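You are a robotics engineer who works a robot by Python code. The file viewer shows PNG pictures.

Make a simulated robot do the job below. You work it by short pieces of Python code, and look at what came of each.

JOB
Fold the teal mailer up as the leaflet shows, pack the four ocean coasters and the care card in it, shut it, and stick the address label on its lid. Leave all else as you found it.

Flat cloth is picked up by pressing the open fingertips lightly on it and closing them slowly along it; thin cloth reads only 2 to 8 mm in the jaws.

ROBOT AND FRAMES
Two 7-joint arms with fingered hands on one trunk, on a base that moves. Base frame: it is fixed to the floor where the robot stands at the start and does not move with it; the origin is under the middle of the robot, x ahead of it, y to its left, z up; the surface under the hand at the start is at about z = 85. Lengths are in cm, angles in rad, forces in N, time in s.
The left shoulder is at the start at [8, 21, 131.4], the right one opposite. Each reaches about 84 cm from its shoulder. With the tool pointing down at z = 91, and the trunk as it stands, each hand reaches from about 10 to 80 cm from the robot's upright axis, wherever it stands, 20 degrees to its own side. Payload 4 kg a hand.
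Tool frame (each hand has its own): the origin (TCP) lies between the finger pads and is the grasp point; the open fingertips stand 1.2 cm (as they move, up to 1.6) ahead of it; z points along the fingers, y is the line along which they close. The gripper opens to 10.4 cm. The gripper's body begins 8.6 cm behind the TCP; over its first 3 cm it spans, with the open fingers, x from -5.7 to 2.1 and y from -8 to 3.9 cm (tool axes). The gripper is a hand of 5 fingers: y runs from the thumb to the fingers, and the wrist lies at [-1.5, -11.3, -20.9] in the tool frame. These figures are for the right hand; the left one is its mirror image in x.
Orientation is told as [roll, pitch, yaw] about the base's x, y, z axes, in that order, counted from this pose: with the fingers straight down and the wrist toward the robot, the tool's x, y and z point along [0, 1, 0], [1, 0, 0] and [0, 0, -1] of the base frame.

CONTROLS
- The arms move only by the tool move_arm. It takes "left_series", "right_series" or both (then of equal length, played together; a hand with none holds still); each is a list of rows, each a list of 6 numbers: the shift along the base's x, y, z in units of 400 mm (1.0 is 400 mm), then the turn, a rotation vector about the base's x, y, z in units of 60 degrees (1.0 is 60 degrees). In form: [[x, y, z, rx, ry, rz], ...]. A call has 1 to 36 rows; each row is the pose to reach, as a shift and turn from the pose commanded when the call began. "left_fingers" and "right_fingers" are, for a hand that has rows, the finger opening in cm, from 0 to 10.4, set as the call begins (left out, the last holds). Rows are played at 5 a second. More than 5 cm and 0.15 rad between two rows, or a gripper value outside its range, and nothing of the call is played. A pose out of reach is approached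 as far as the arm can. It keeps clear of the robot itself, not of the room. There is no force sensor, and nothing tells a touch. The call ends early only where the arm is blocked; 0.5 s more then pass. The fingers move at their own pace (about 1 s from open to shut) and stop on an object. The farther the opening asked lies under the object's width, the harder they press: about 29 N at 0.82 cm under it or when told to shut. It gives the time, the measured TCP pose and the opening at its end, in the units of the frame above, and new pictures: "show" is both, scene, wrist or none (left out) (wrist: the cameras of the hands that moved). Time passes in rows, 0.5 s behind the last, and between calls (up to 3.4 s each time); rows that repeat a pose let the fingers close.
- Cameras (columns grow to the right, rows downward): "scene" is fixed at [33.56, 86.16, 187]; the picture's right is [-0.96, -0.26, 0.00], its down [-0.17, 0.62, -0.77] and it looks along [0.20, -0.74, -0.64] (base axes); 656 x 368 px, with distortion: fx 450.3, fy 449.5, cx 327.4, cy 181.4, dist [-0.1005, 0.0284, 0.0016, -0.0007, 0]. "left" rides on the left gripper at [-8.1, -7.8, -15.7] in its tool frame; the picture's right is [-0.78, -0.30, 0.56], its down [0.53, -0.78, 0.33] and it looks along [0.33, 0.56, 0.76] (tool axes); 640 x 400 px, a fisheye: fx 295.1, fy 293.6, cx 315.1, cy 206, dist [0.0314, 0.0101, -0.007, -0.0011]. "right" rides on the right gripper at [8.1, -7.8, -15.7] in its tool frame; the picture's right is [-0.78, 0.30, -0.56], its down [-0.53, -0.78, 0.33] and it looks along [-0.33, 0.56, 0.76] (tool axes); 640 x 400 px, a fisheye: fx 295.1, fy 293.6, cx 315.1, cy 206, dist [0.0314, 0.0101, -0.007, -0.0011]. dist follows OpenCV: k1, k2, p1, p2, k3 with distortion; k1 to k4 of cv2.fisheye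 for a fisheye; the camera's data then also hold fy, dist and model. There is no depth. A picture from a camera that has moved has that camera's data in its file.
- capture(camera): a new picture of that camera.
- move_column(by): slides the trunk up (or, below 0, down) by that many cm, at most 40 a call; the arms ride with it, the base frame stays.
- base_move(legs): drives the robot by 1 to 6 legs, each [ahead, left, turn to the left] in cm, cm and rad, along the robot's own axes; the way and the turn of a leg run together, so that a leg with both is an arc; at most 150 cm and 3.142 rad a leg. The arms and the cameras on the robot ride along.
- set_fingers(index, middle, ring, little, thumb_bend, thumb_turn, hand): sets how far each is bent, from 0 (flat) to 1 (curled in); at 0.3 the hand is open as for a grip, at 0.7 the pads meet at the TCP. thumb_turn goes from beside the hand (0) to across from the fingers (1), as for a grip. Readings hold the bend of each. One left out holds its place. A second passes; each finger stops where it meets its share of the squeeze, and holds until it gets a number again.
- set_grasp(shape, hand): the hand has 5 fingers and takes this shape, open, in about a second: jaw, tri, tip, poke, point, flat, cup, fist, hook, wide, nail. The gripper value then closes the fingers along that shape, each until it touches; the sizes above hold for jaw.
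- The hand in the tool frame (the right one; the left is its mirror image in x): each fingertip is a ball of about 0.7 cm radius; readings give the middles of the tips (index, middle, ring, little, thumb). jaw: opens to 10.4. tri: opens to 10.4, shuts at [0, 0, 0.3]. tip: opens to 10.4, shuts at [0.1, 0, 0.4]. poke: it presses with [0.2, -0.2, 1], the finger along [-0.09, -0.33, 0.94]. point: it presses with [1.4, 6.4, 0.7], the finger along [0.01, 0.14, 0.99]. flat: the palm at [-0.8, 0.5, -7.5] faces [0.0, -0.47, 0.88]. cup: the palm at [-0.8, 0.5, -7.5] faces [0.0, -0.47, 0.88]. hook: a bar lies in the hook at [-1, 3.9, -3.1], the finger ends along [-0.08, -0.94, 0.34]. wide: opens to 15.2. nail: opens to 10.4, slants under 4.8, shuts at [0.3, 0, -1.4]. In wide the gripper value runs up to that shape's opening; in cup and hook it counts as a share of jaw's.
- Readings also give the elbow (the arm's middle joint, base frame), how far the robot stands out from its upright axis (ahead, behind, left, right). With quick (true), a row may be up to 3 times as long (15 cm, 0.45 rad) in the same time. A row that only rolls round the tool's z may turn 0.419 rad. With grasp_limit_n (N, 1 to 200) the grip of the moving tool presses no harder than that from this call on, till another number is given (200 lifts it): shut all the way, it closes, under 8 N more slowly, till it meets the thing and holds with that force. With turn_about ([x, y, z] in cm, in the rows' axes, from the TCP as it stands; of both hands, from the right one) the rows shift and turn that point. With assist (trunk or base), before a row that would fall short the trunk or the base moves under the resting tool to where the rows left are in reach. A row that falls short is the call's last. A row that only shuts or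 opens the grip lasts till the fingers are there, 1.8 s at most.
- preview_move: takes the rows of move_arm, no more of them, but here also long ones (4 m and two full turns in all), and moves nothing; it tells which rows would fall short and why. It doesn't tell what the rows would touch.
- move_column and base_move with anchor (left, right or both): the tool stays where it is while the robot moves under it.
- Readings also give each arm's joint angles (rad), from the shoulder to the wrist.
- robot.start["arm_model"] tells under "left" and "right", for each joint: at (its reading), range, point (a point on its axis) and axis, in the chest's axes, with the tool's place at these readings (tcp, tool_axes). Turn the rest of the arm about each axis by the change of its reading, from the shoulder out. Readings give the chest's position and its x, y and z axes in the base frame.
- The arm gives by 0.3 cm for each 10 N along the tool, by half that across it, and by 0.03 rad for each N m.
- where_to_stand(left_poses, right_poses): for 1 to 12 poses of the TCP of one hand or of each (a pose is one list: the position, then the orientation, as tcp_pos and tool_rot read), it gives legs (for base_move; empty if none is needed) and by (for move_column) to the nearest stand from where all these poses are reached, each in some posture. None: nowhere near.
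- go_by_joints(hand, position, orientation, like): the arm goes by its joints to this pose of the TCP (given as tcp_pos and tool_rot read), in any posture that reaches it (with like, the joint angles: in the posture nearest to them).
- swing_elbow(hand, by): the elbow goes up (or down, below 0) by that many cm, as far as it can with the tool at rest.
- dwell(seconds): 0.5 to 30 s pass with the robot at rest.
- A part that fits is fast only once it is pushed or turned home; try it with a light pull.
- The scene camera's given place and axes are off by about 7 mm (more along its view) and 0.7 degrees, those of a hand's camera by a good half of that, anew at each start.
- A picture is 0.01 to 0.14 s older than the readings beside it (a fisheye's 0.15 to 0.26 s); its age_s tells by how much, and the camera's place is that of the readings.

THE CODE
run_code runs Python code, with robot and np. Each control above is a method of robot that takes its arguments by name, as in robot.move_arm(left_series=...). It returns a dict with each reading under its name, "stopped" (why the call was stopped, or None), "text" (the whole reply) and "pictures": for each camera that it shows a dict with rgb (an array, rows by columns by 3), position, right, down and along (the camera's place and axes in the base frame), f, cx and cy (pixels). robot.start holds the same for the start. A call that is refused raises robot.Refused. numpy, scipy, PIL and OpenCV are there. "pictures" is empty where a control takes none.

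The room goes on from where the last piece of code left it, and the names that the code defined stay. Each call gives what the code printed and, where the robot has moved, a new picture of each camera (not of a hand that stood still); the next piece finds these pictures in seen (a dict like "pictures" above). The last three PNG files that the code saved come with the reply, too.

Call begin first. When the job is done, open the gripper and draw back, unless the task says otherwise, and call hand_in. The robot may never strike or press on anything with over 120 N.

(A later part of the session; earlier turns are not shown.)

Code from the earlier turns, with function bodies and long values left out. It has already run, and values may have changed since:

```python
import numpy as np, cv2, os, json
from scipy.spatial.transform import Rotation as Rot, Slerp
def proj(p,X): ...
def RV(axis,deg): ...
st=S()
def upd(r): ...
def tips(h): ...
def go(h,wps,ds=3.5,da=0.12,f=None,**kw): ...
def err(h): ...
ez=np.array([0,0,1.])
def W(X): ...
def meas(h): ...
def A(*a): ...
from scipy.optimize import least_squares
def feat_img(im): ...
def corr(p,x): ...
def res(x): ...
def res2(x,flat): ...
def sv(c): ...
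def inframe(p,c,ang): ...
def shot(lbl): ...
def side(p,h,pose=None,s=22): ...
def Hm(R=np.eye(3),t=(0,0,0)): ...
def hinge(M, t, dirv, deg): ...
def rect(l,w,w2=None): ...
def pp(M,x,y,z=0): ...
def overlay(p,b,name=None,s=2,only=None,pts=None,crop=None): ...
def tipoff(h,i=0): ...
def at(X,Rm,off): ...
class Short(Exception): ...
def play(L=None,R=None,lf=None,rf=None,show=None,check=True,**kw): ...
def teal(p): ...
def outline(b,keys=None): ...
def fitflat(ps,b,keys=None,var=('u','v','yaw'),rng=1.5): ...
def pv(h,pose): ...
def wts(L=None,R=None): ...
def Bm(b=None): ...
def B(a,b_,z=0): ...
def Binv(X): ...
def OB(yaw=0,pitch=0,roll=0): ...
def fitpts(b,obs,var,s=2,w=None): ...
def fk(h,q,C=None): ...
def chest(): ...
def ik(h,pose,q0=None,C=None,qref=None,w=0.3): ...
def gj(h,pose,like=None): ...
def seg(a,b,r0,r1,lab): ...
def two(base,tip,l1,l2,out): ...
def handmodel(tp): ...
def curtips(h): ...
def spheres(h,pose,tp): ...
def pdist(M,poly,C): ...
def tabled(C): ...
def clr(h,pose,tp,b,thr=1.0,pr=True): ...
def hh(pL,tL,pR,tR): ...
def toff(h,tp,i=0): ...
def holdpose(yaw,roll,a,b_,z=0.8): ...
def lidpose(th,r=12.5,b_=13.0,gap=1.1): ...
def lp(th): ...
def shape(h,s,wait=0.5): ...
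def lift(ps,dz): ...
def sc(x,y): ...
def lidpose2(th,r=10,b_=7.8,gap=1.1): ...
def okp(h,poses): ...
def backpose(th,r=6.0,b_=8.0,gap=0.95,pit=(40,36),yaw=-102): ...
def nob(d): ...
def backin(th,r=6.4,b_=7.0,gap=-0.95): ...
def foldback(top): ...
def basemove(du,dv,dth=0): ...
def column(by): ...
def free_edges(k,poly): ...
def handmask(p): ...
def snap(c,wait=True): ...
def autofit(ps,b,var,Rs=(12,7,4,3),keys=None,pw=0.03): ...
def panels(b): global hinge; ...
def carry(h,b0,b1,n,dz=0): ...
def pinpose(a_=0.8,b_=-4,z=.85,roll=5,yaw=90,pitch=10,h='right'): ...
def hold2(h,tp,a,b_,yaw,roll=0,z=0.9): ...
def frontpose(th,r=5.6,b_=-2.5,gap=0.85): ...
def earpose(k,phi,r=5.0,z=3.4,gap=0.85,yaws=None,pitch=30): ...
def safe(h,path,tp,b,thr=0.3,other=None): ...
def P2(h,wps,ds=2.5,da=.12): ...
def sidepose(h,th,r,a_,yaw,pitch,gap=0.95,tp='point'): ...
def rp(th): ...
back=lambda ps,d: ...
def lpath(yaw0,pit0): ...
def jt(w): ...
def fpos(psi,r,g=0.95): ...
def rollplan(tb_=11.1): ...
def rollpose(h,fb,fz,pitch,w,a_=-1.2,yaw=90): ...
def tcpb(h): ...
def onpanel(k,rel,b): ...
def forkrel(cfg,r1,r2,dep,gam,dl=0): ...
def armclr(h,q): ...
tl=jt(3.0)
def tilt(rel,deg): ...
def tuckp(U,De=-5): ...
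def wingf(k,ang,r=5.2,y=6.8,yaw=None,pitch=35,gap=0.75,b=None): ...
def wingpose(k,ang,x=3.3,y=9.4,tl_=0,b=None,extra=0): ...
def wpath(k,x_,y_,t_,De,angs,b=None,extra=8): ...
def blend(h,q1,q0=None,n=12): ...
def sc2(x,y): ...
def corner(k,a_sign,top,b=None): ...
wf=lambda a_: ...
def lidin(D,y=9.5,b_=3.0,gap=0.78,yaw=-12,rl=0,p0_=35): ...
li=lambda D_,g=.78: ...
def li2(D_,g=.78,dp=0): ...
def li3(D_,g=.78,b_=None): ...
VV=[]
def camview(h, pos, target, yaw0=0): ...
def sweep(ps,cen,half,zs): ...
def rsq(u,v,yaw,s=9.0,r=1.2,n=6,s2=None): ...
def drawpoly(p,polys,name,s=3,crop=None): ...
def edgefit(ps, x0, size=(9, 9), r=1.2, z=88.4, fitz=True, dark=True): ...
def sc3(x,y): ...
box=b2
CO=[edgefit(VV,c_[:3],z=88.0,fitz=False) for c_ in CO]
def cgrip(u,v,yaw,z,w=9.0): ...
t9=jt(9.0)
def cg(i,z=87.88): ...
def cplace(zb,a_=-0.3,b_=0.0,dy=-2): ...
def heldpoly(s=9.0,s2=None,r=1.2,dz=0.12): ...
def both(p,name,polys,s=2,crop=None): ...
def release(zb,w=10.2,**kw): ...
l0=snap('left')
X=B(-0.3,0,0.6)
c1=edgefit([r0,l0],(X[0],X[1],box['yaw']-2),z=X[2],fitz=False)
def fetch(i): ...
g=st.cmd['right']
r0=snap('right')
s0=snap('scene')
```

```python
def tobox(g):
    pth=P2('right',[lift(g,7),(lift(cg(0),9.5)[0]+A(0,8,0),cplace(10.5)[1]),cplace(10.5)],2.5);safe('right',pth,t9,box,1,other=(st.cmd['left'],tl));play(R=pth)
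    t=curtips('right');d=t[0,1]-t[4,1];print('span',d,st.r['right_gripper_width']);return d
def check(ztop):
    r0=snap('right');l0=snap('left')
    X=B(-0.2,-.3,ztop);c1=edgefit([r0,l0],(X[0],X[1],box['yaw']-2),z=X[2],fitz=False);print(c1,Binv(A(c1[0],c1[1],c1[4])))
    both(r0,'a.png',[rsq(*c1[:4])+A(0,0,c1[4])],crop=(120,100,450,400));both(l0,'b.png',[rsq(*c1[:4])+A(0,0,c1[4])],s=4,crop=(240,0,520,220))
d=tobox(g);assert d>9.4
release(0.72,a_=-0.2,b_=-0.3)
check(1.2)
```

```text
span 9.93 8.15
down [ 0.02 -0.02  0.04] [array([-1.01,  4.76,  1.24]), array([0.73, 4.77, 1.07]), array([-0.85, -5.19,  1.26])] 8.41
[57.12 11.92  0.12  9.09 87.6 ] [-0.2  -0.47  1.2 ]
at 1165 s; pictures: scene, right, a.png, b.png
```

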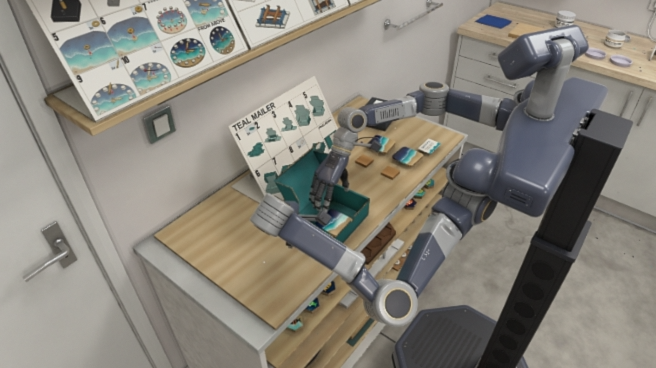

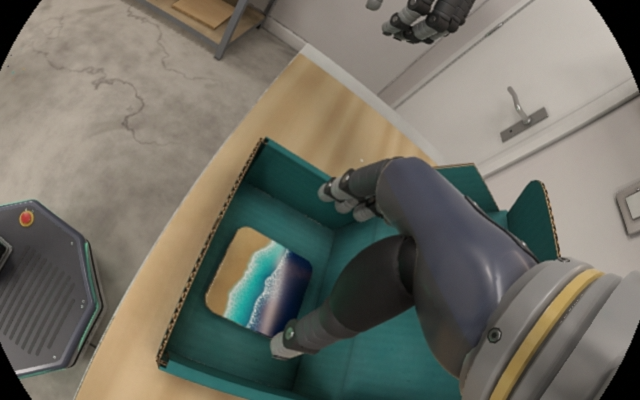

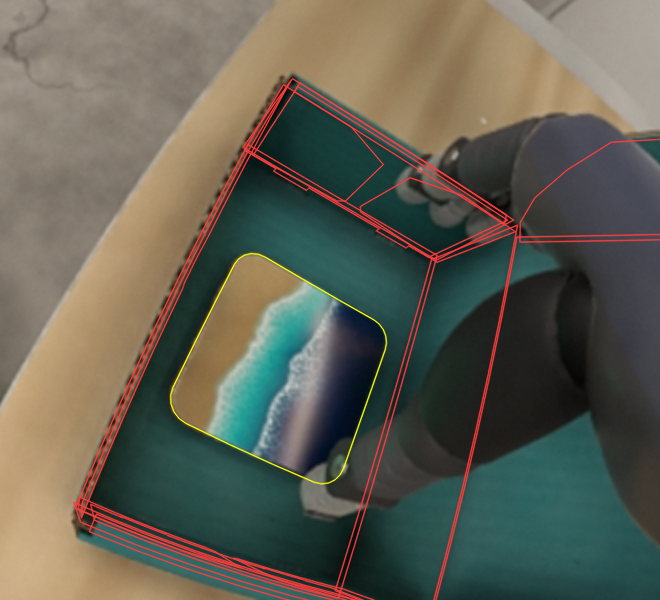

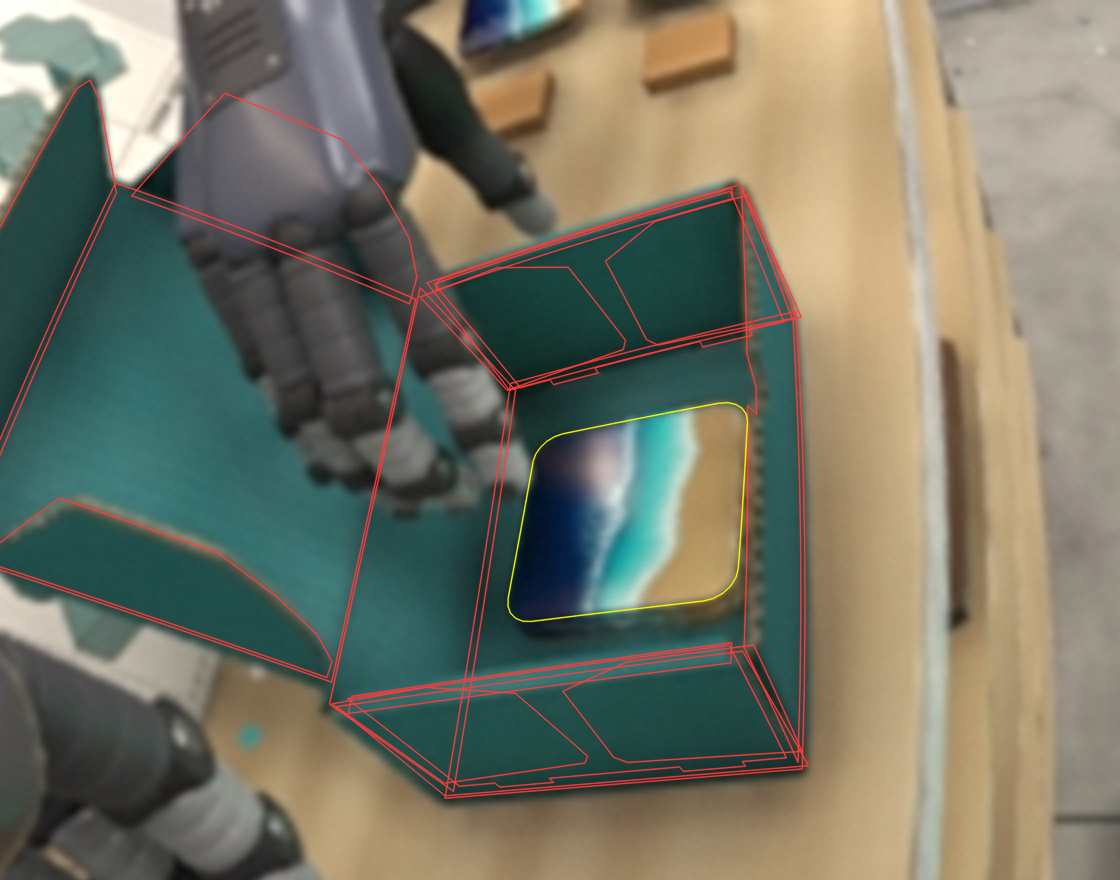

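```python
def fetch(i):
    g=cg(i)
    pth=P2('right',[(A(55.5,-8,98.5),g[1]),lift(g,6),lift(g,2)],2.8);safe('right',pth,'jaw',box,0.8);play(R=pth,rf=10.0)
    p=snap('right');e=edgefit([p],CO[i][:3],z=88.0,fitz=False);print('seen',e,'planned',CO[i][:2]+A(.25,-.12))
    if abs(e[3]-9)<0.3 and np.abs(e[:2]-CO[i][:2]).max()<0.8: g=cgrip(e[0],e[1]+.05,e[2],87.88)
    go('right',[lift(g,1.5),g],ds=0.7);print(err('right')[0])
    play(R=[g]*4,rf=0,grasp_limit_n=12)
    go('right',[lift(g,2.5)],ds=0.8)
    t=curtips('right');d=t[0,1]-t[4,1];print('span',d);assert 9.5<d<10.8
    return g
g=fetch(2)
d=tobox(g);assert d>9.4
r0=snap('right');both(r0,'c.png',[heldpoly()],crop=(120,100,450,400))
release(1.32,a_=-0.2,b_=-0.3)
check(1.8)
```

```text
seen [ 55.87 -31.63  -2.64   9.06  88.  ] planned [ 55.75 -31.7 ]
[ 0.06 -0.24  0.05]
span 9.93
span 9.93 8.44
down [0.05 0.05 0.3 ] [array([-0.96,  4.76,  2.11]), array([0.75, 4.86, 1.93]), array([-0.79, -5.14,  2.12])] 8.15
[57.16 12.22 -0.06  9.01 88.52] [-0.15 -0.17  2.12]
at 1188 s; pictures: scene, c.png, a.png, b.png
```

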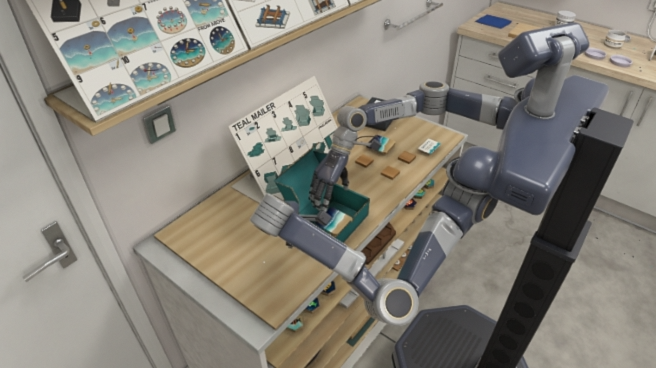

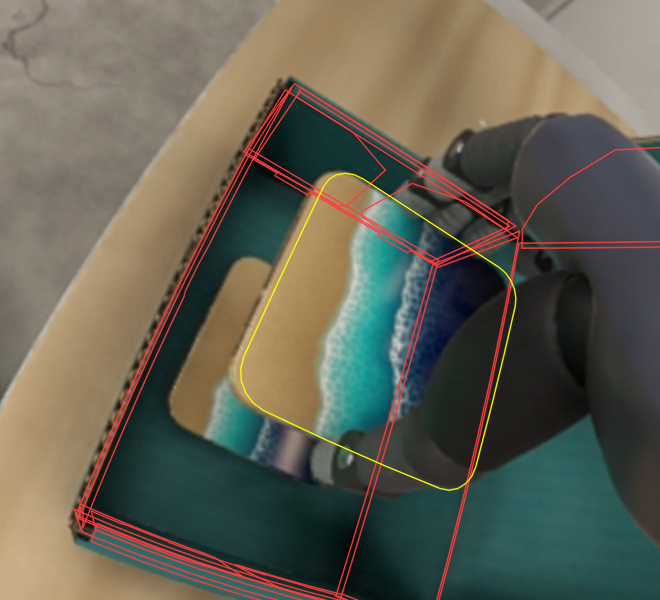

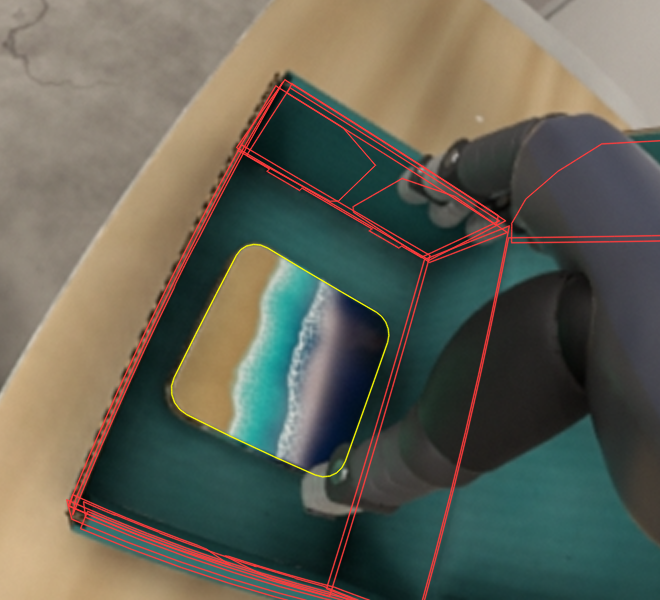

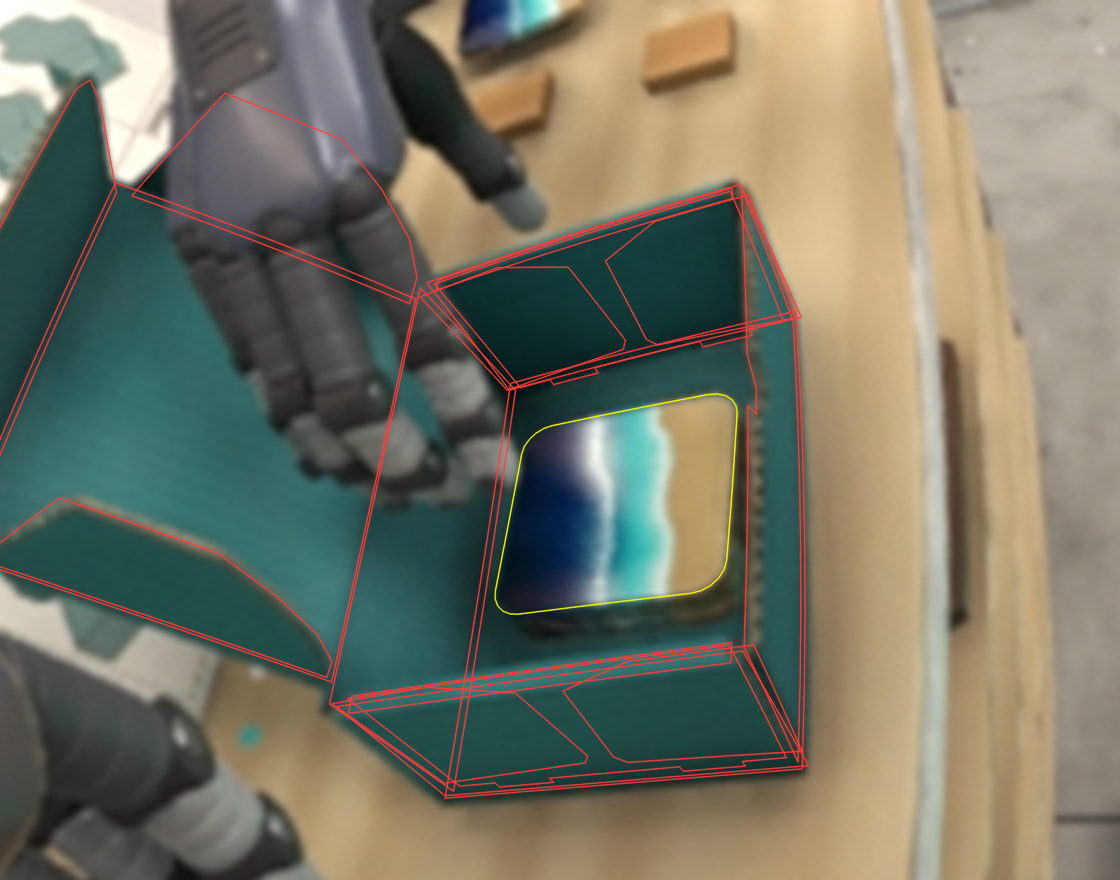

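```python
print(err('right'))
g=fetch(3)
d=tobox(g);assert d>9.4
r0=snap('right');both(r0,'c.png',[heldpoly()],crop=(120,100,450,400))
release(2.35,a_=-0.2,b_=-0.3)
check(3.1)
```

```text
(array([ 0.16, -0.18,  0.19]), array([-0.11, -0.42, -0.41]))
seen [ 67.92 -32.28   5.35   9.08  88.  ] planned [ 67.84 -32.27]
[ 0.1  -0.24  0.07]
span 9.879999999999999
span 9.95 8.67
down [ 0.02 -0.03 -0.04] [array([-1.08,  4.52,  2.75]), array([0.63, 4.4 , 2.65]), array([-0.83, -5.39,  2.87])] 8.67
[56.87 12.18 -0.54  8.87 89.5 ] [-0.44 -0.2   3.1 ]
at 1216 s; pictures: scene, c.png, a.png, b.png
```

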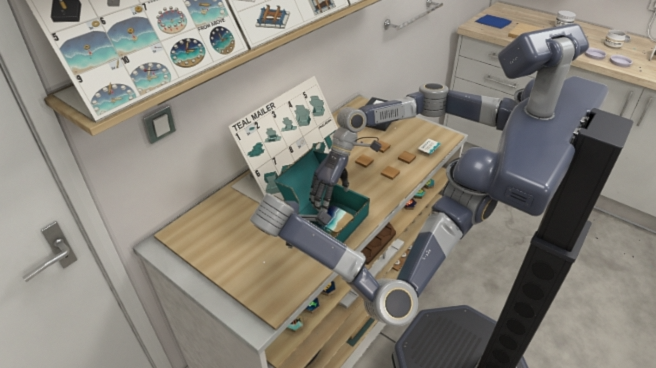

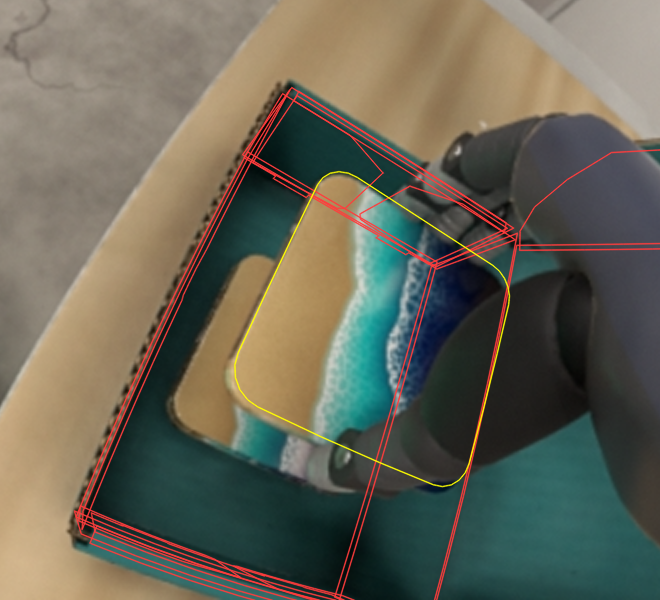

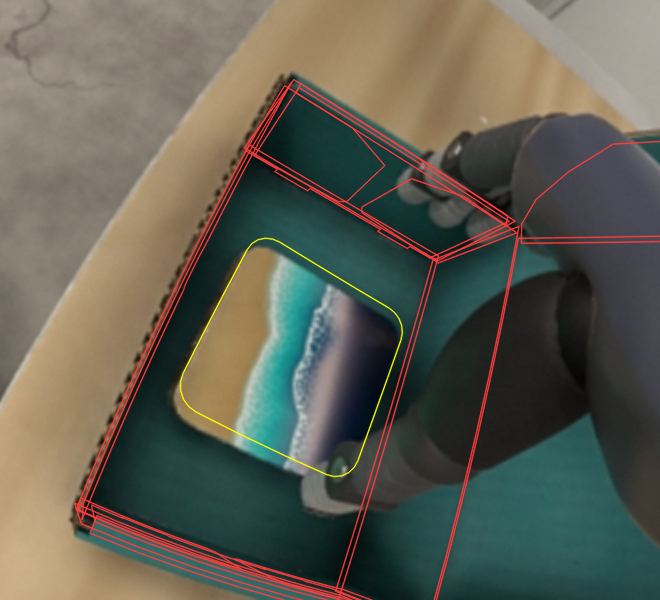

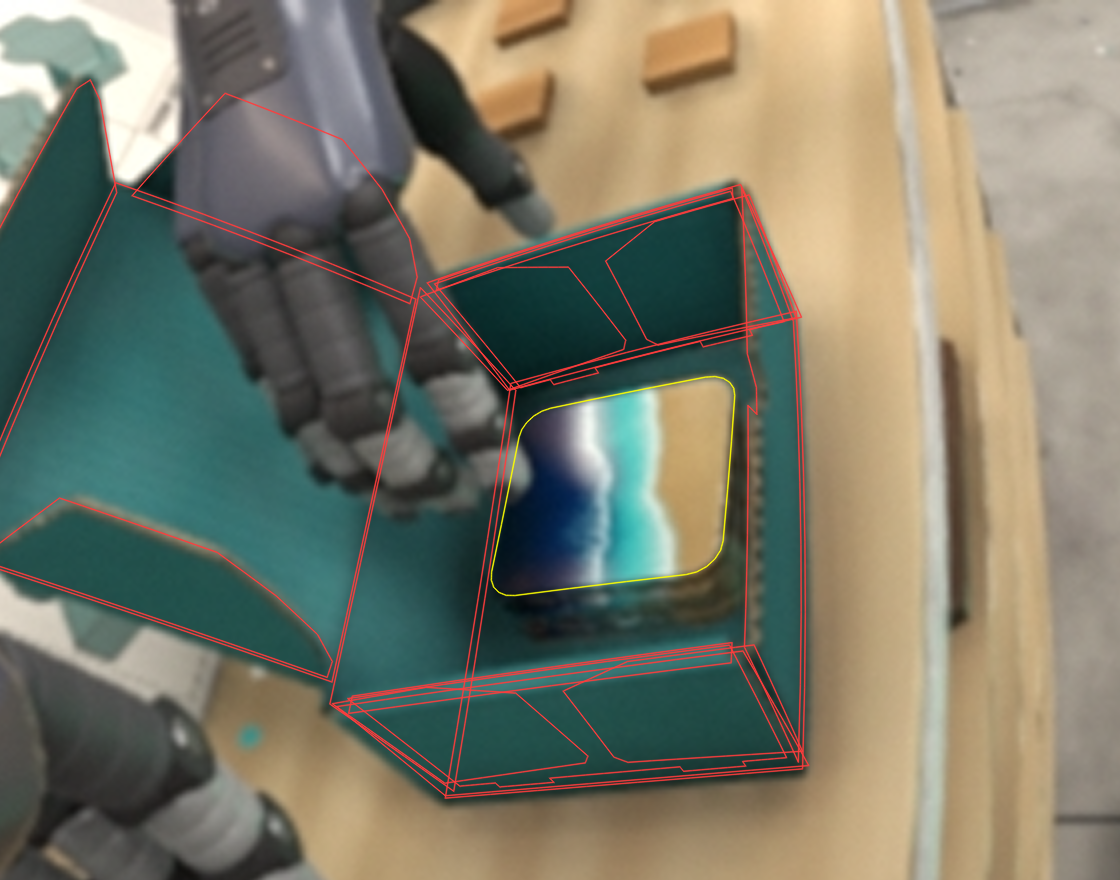

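```python
r0=snap('right');l0=snap('left');X=B(-0.3,-.5,2.6);c4=edgefit([r0,l0],(X[0],X[1],0),z=X[2],fitz=True);print(c4,Binv(A(c4[0],c4[1],c4[4])))
cd=edgefit(VV[:2],(52.2,-42.7,0),size=(5.5,8.5),z=87.45,fitz=False);print(cd)
def kgrip(u,v,yaw,z):
    g=cgrip(u,v,yaw,z);return (g[0]-RV(ez,yaw)@A(0.25,0,0),g[1])
g=kgrip(cd[0]+.3,cd[1]-.1,cd[2],87.6)
pth=P2('right',[(A(54,-8,98.5),g[1]),lift(g,7),lift(g,2)],2.8);safe('right',pth,'jaw',box,0.8);play(R=pth,rf=10.0)
p=snap('right');e=edgefit([p],cd[:3]+A(.3,-.1,0),size=(5.5,8.5),z=87.45,fitz=False);print(e)
both(p,'a.png',[rsq(*e[:4],r=.01,s2=e[3]*8.5/5.5)+A(0,0,e[4])],crop=(120,100,450,400))
e2=edgefit([p]+VV[:2],e[:3],size=(5.5,8.5),z=87.45,fitz=True);print(e2)
```

```text
[57.02 11.76 -0.45  9.07 89.05] [-0.31 -0.63  2.65]
[ 52.19 -42.66  -0.59   5.53  87.45]
[ 52.33 -42.66  -0.55   5.59  87.45]
[ 52.23 -42.68  -0.17   5.51  87.58]
at 1226 s; pictures: scene, right, a.png
```

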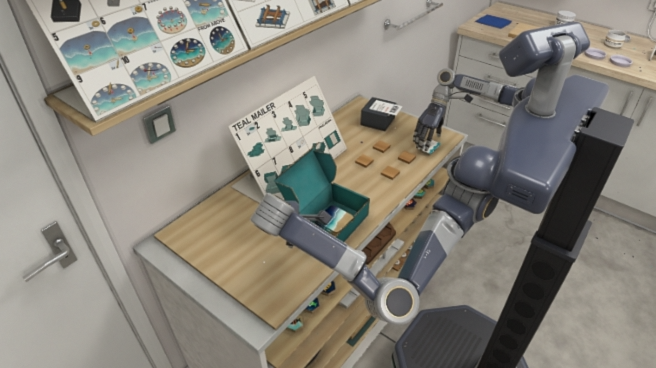

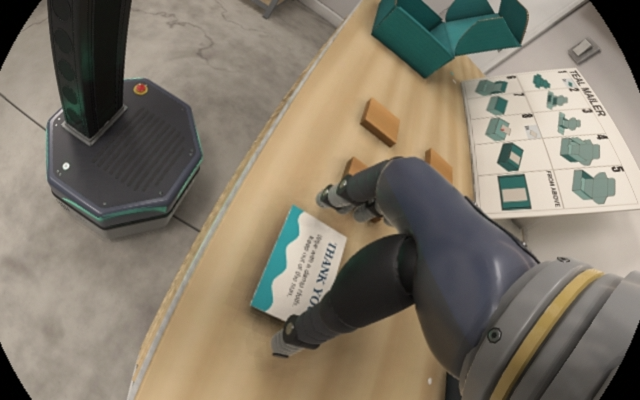

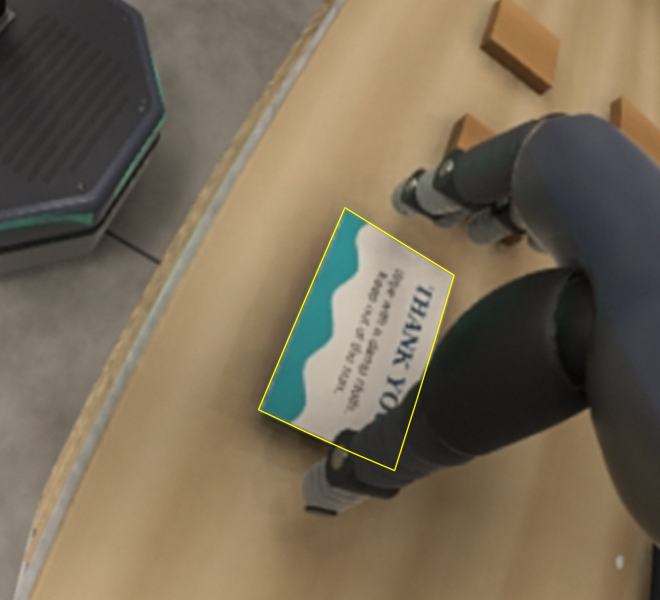

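```python
g=kgrip(52.35,-42.62,-0.5,87.6)
go('right',[lift(g,1.5),g],ds=0.6);print(err('right')[0],tips('right').round(2))
play(R=[g]*7,rf=0,grasp_limit_n=6);print(st.r['right_gripper_width'],tips('right').round(2))
go('right',[lift(g,2.5)],ds=0.6);print(st.r['right_gripper_width'],curtips('right'))
def heldcard():
    p_,R_=meas('right');g0=kgrip(0,0,0,0);loc=(rsq(0,0,0,5.5,.01,s2=8.5)+A(0,0,-.05)-g0[0])@g0[1];return p_+loc@R_.T
r0=snap('right');both(r0,'a.png',[heldcard()],crop=(120,100,450,400))
s0=snap('scene');overlay(s0,box,'c.png',s=6,only=[],crop=(340,100,480,200));
```

```text
[ 0.1  -0.14 -0.17] [[ 51.19 -37.48  87.21]
 [ 52.94 -37.08  87.25]
 [ 54.72 -36.97  87.6 ]
 [ 56.2  -37.22  89.4 ]
 [ 51.68 -48.63  87.64]]
8.75 [[ 51.18 -37.45  87.26]
 [ 52.89 -38.87  87.39]
 [ 54.57 -38.46  87.67]
 [ 56.15 -37.08  89.55]
 [ 51.67 -47.69  87.44]]
6.71 [[ 0.63  5.27  0.58]
 [-1.12  2.65  0.39]
 [-2.71  2.97 -0.02]
 [-4.35  5.61 -1.81]
 [ 0.05 -3.97  0.28]]
at 1233 s; pictures: scene, right, a.png, c.png
```

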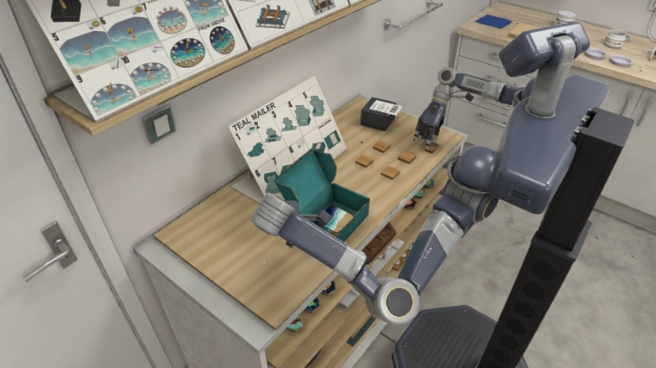

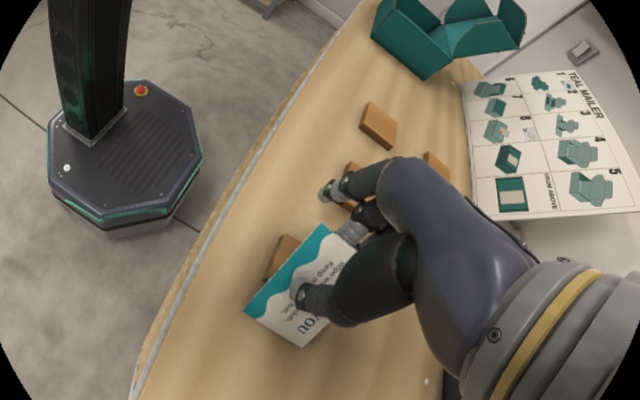

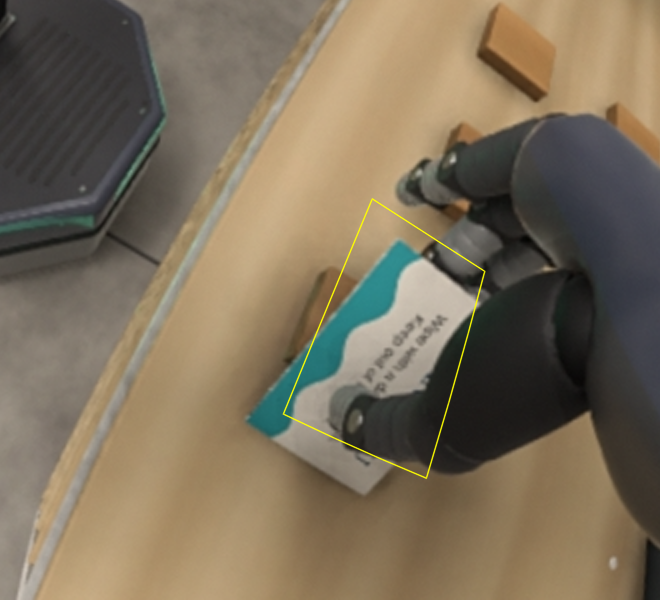

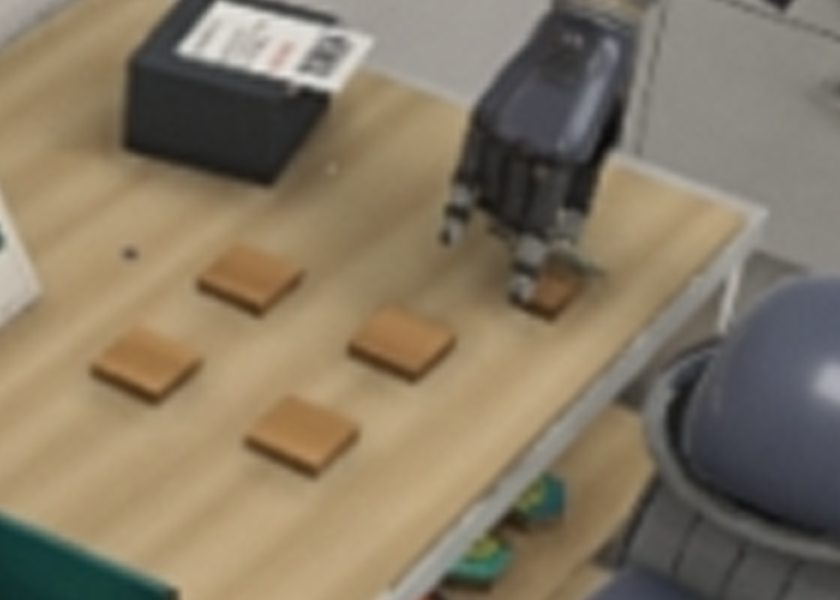

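```python
def pnp(obs,x0,loc):
    def f(x):
        Q=loc@Rot.from_rotvec(x[3:]).as_matrix().T+x[:3]
        return np.concatenate([proj(p,Q[i])-A(*uv) for p,i,uv in obs])
    so=least_squares(f,x0);Q=loc@Rot.from_rotvec(so.x[3:]).as_matrix().T+so.x[:3];print(np.abs(so.fun).max().round(2),so.x[:3].round(2),np.degrees(so.x[3:]).round(1),Q.round(2).tolist());return Q
locC=A((-2.75,4.25,0),(-2.75,-4.25,0),(2.75,-4.25,0),(2.75,4.25,0))
r0=snap('right');l0=snap('left');s0=snap('scene')
overlay(r0,box,'a.png',s=6,only=[],crop=(230,190,400,360));overlay(s0,box,'c.png',s=12,only=[],crop=(400,120,460,170))
c2=lambda x,y:(120+(x+.5)/2-.5,100+(y+.5)/2-.5)
for rx in (0.5,0.1):
    Q=pnp([(r0,0,c2(402,240)),(r0,1,c2(246,420)),(r0,2,c2(366,494))],np.r_[52,-44,88.5,rx,0,0],locC)
    print((proj(s0,Q)-A(400,120))*12,(proj(r0,Q)-A(230,190))*6)
print(tips('right').round(2))
```

```text
0.0 [ 52.76 -44.49  89.21] [41.8 -3.2 -8.1] [[50.5, -40.96, 92.04], [49.58, -47.21, 86.36], [55.02, -48.03, 86.37], [55.94, -41.77, 92.05]]
[[404.24 261.57]
 [492.35 329.43]
 [354.4  258.05]
 [261.84 188.42]] [[544.5  178.5 ]
 [ 76.5  718.5 ]
 [436.5  940.5 ]
 [898.19 460.09]]
0.0 [ 52.76 -44.49  89.21] [41.8 -3.2 -8.1] [[50.5, -40.96, 92.04], [49.58, -47.21, 86.36], [55.02, -48.03, 86.37], [55.94, -41.77, 92.05]]
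[[404.24 261.57]
 [492.35 329.43]
 [354.4  258.05]
 [261.84 188.42]] [[544.5  178.5 ]
 [ 76.5  718.5 ]
 [436.5  940.5 ]
 [898.19 460.09]]
[[ 51.14 -37.73  89.85]
 [ 52.75 -42.72  89.92]
 [ 54.36 -40.54  90.2 ]
 [ 56.18 -37.29  92.04]
 [ 51.62 -44.07  90.2 ]]
at 1234 s; pictures: scene, a.png, c.png
```

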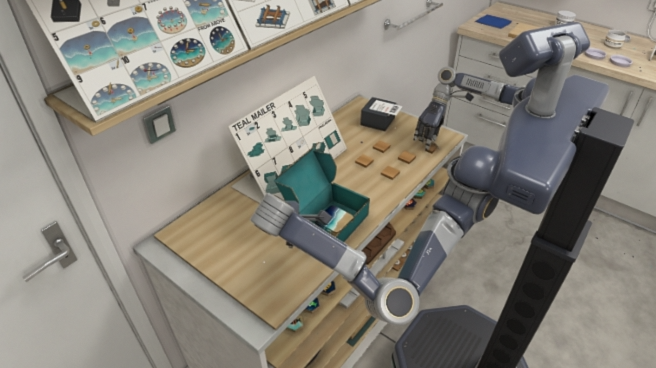

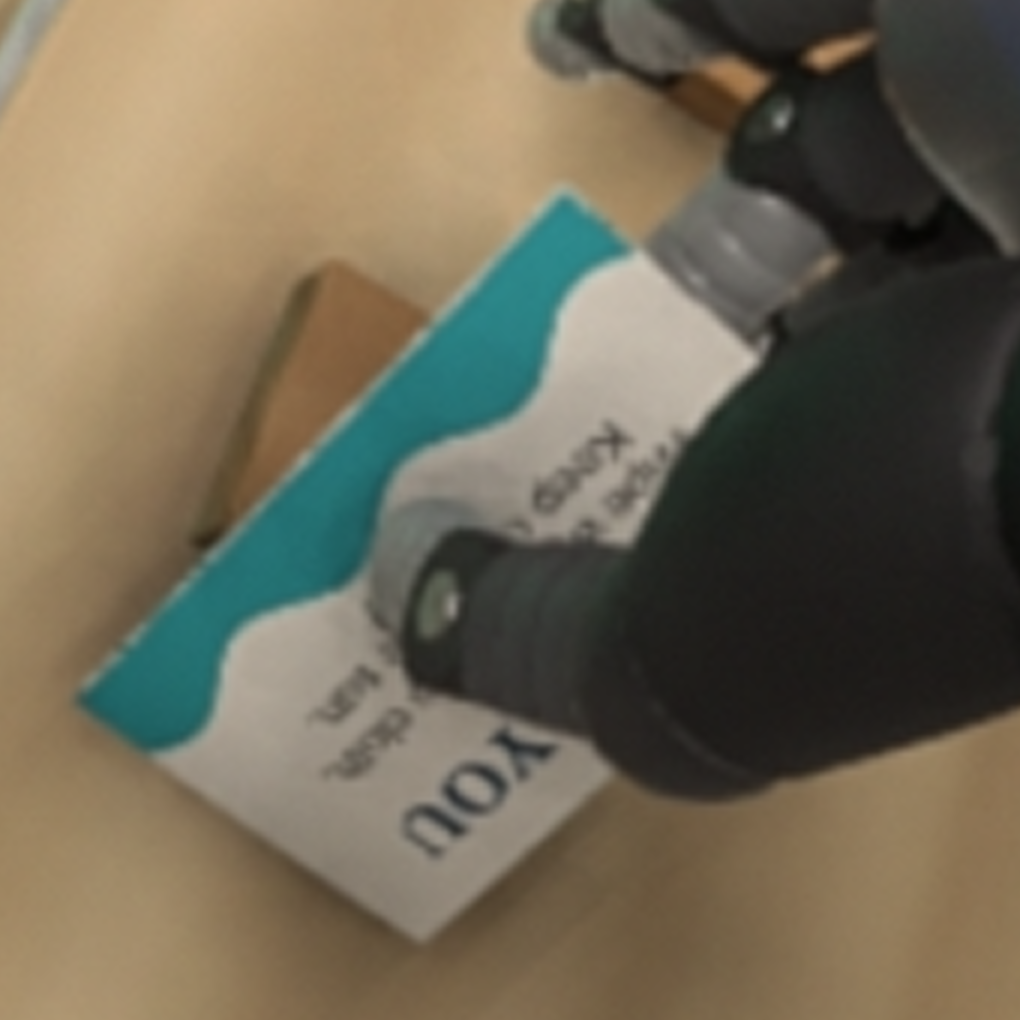

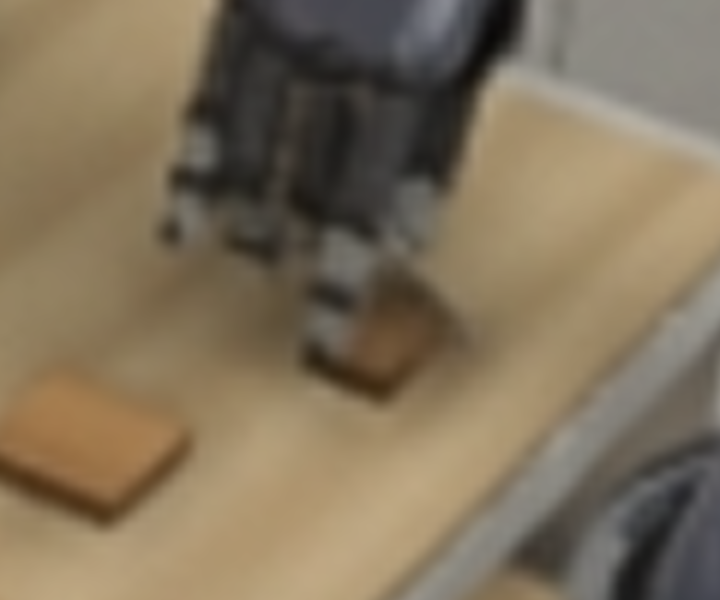

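```python
upd(robot.dwell(seconds=2));r0=snap('right');s0=snap('scene')
print(tips('right').round(2),st.r['right_gripper_width'],st.r['right_bend'])
overlay(r0,box,'a.png',s=6,only=[],crop=(230,190,400,360));overlay(s0,box,'c.png',s=12,only=[],crop=(400,120,460,170));
```

```text
[[ 51.14 -37.74  89.85]
 [ 52.68 -42.89  89.99]
 [ 54.36 -40.55  90.19]
 [ 56.19 -37.3   92.03]
 [ 51.61 -44.09  90.2 ]] 3.36 [0.35, 0.72, 0.57, 0.3, 0.63, 1.0]
at 1237 s; pictures: scene, a.png, c.png
```

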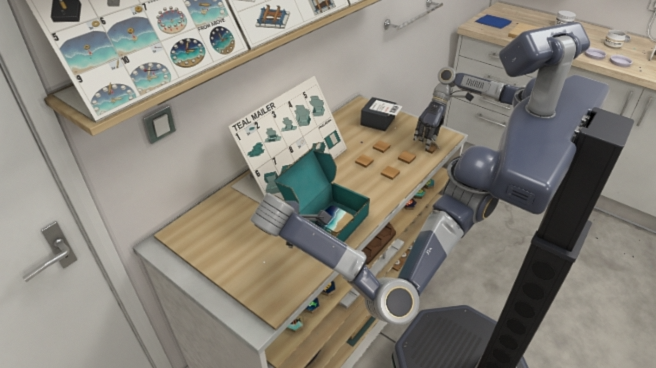

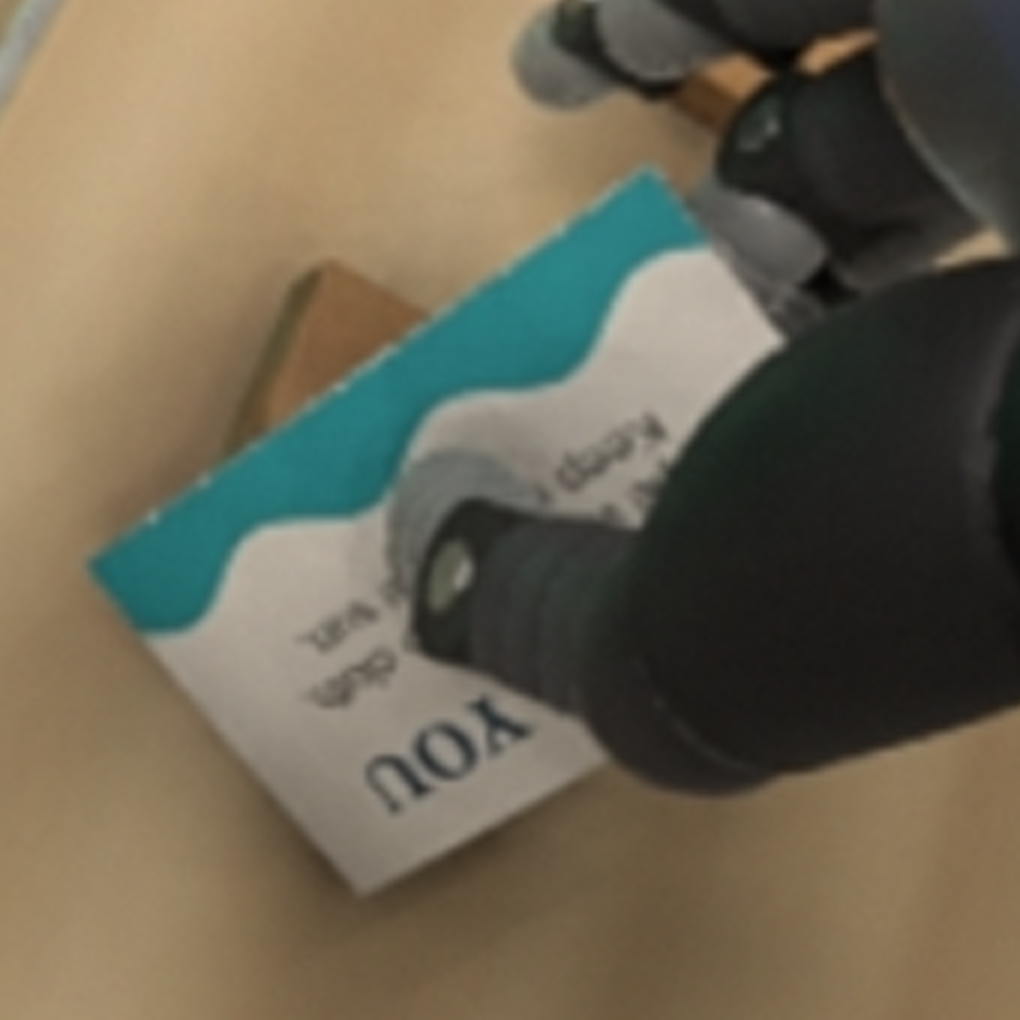

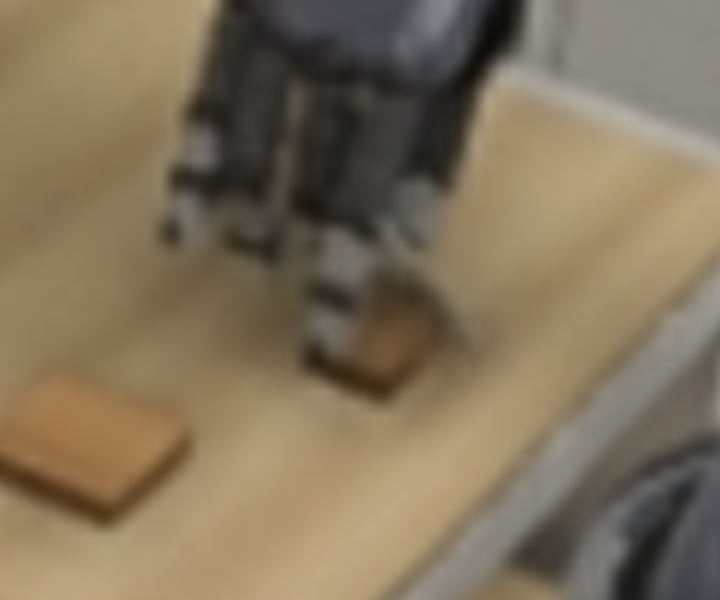

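```python
c6=lambda x,y:(230+(x+.5)/6-.5,190+(y+.5)/6-.5)
for x0 in ([0.9,0,-.3],[1.1,-.3,-.3],[0.6,0.2,-.3]):
    Q=pnp([(r0,0,c6(651,167)),(r0,1,c6(87,567)),(r0,2,c6(361,897))],np.r_[52.5,-43.5,89.5,x0],locC)
    n=np.cross(Q[2]-Q[1],Q[0]-Q[1]);n/=np.linalg.norm(n);print(n.round(2),((tips('right')-Q[0])@n).round(2),((proj(s0,Q)-A(400,120))*12).round(0).tolist())
```

```text
0.0 [ 52.92 -43.98  89.09] [ 46.4 -11.  -24.7] [[51.72, -40.18, 92.21], [49.18, -45.35, 85.96], [54.11, -47.79, 85.97], [56.65, -42.61, 92.22]]
[-0.33 -0.66  0.68] [-3.01 -0.03 -1.98 -3.48  1.25] [[358.0, 254.0], [475.0, 371.0], [374.0, 281.0], [255.0, 164.0]]
0.0 [ 52.92 -43.98  89.09] [ 46.4 -11.  -24.7] [[51.72, -40.18, 92.21], [49.18, -45.35, 85.96], [54.11, -47.79, 85.97], [56.65, -42.61, 92.22]]
[-0.33 -0.66  0.68] [-3.01 -0.03 -1.98 -3.48  1.25] [[358.0, 254.0], [475.0, 371.0], [374.0, 281.0], [255.0, 164.0]]
0.0 [ 52.92 -43.98  89.09] [ 46.4 -11.  -24.7] [[51.72, -40.18, 92.21], [49.18, -45.35, 85.96], [54.11, -47.79, 85.97], [56.65, -42.61, 92.22]]
[-0.33 -0.66  0.68] [-3.01 -0.03 -1.98 -3.48  1.25] [[358.0, 254.0], [475.0, 371.0], [374.0, 281.0], [255.0, 164.0]]
at 1237 s; pictures: none, as the robot has not moved
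```

```python
c=st.cmd['right'];go('right',[lift(c,2)],ds=0.4)
r0=snap('right');s0=snap('scene')
print(tips('right').round(2),st.r['right_gripper_width'],st.r['right_bend'])
overlay(r0,box,'a.png',s=6,only=[],crop=(230,190,400,360));overlay(s0,box,'c.png',s=12,only=[],crop=(400,115,460,165));
```

```text
[[ 51.13 -37.6   91.97]
 [ 52.63 -42.81  92.1 ]
 [ 54.34 -40.42  92.32]
 [ 56.17 -37.17  94.16]
 [ 51.65 -44.04  92.18]] 3.29 [0.35, 0.72, 0.57, 0.3, 0.64, 1.0]
at 1240 s; pictures: scene, right, a.png, c.png
```

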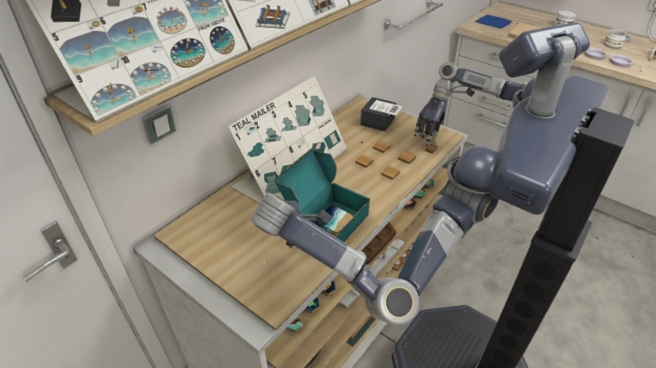

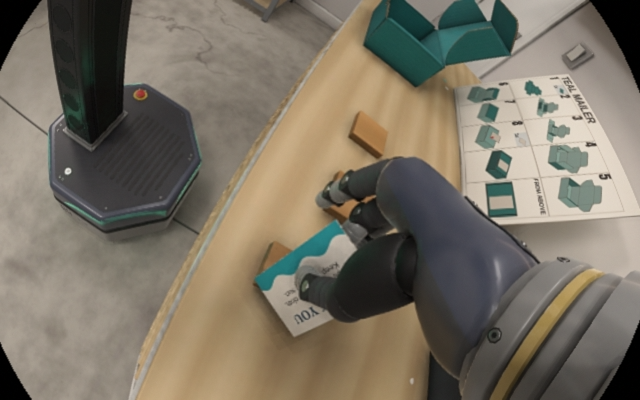

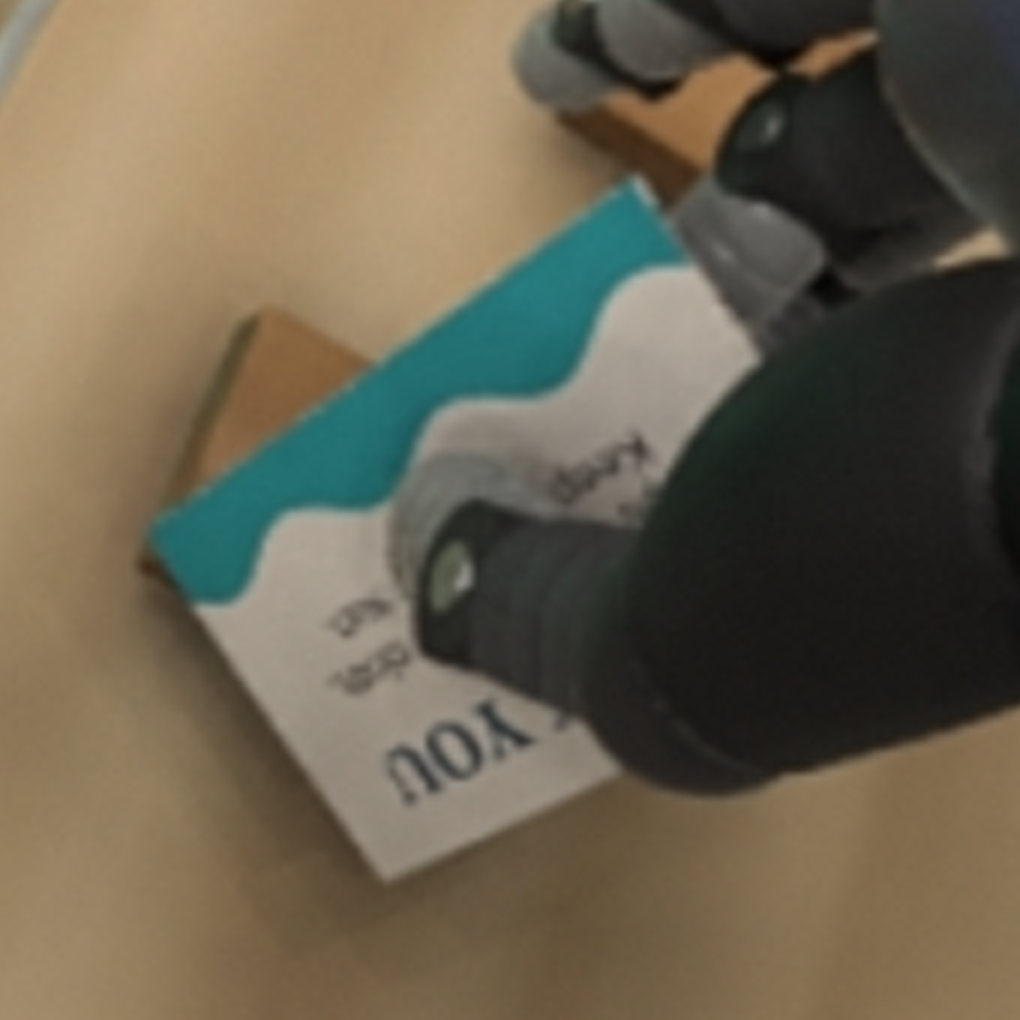

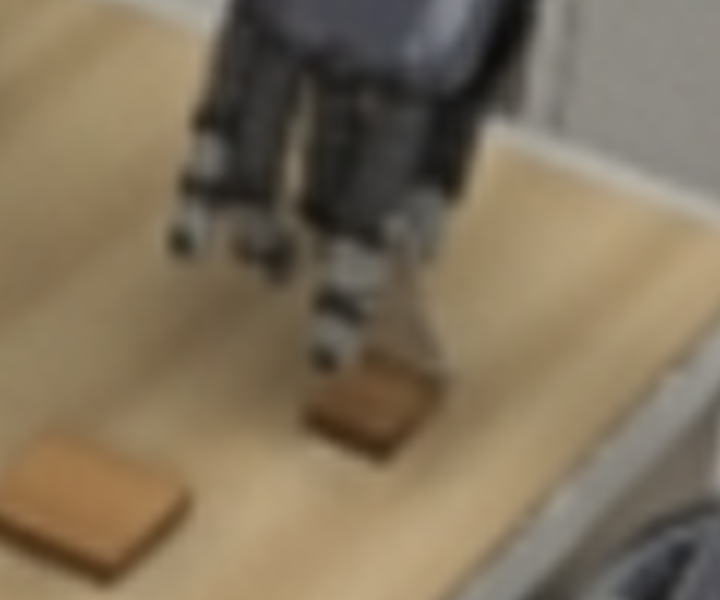

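```python
Q=pnp([(r0,0,c6(636,177)),(r0,1,c6(149,535)),(r0,2,c6(385,885))],np.r_[52.5,-43.5,91.5,1.1,-.3,-.4],locC)
n=np.cross(Q[2]-Q[1],Q[0]-Q[1]);n/=np.linalg.norm(n);print(n.round(2),((tips('right')-Q[0])@n).round(2))
c=st.cmd['right'];go('right',[lift(c,2)],ds=0.5)
r0=snap('right');s0=snap('scene')
print(tips('right').round(2),st.r['right_gripper_width'],st.r['right_bend'])
overlay(r0,box,'a.png',s=6,only=[],crop=(230,190,400,360));
```

```text
0.0 [ 52.65 -43.99  91.35] [ 59.7 -25.6 -27. ] [[51.08, -40.63, 94.79], [49.74, -44.23, 87.21], [54.22, -47.35, 87.91], [55.56, -43.75, 95.49]]
[-0.56 -0.71  0.43] [-3.39 -0.5  -3.05 -5.57  0.96]
[[ 51.13 -37.65  93.81]
 [ 52.68 -42.82  94.03]
 [ 54.39 -40.43  94.25]
 [ 56.22 -37.18  96.09]
 [ 51.51 -43.9   94.26]] 3.18 [0.36, 0.72, 0.57, 0.3, 0.64, 1.0]
at 1242 s; pictures: scene, right, a.png
```

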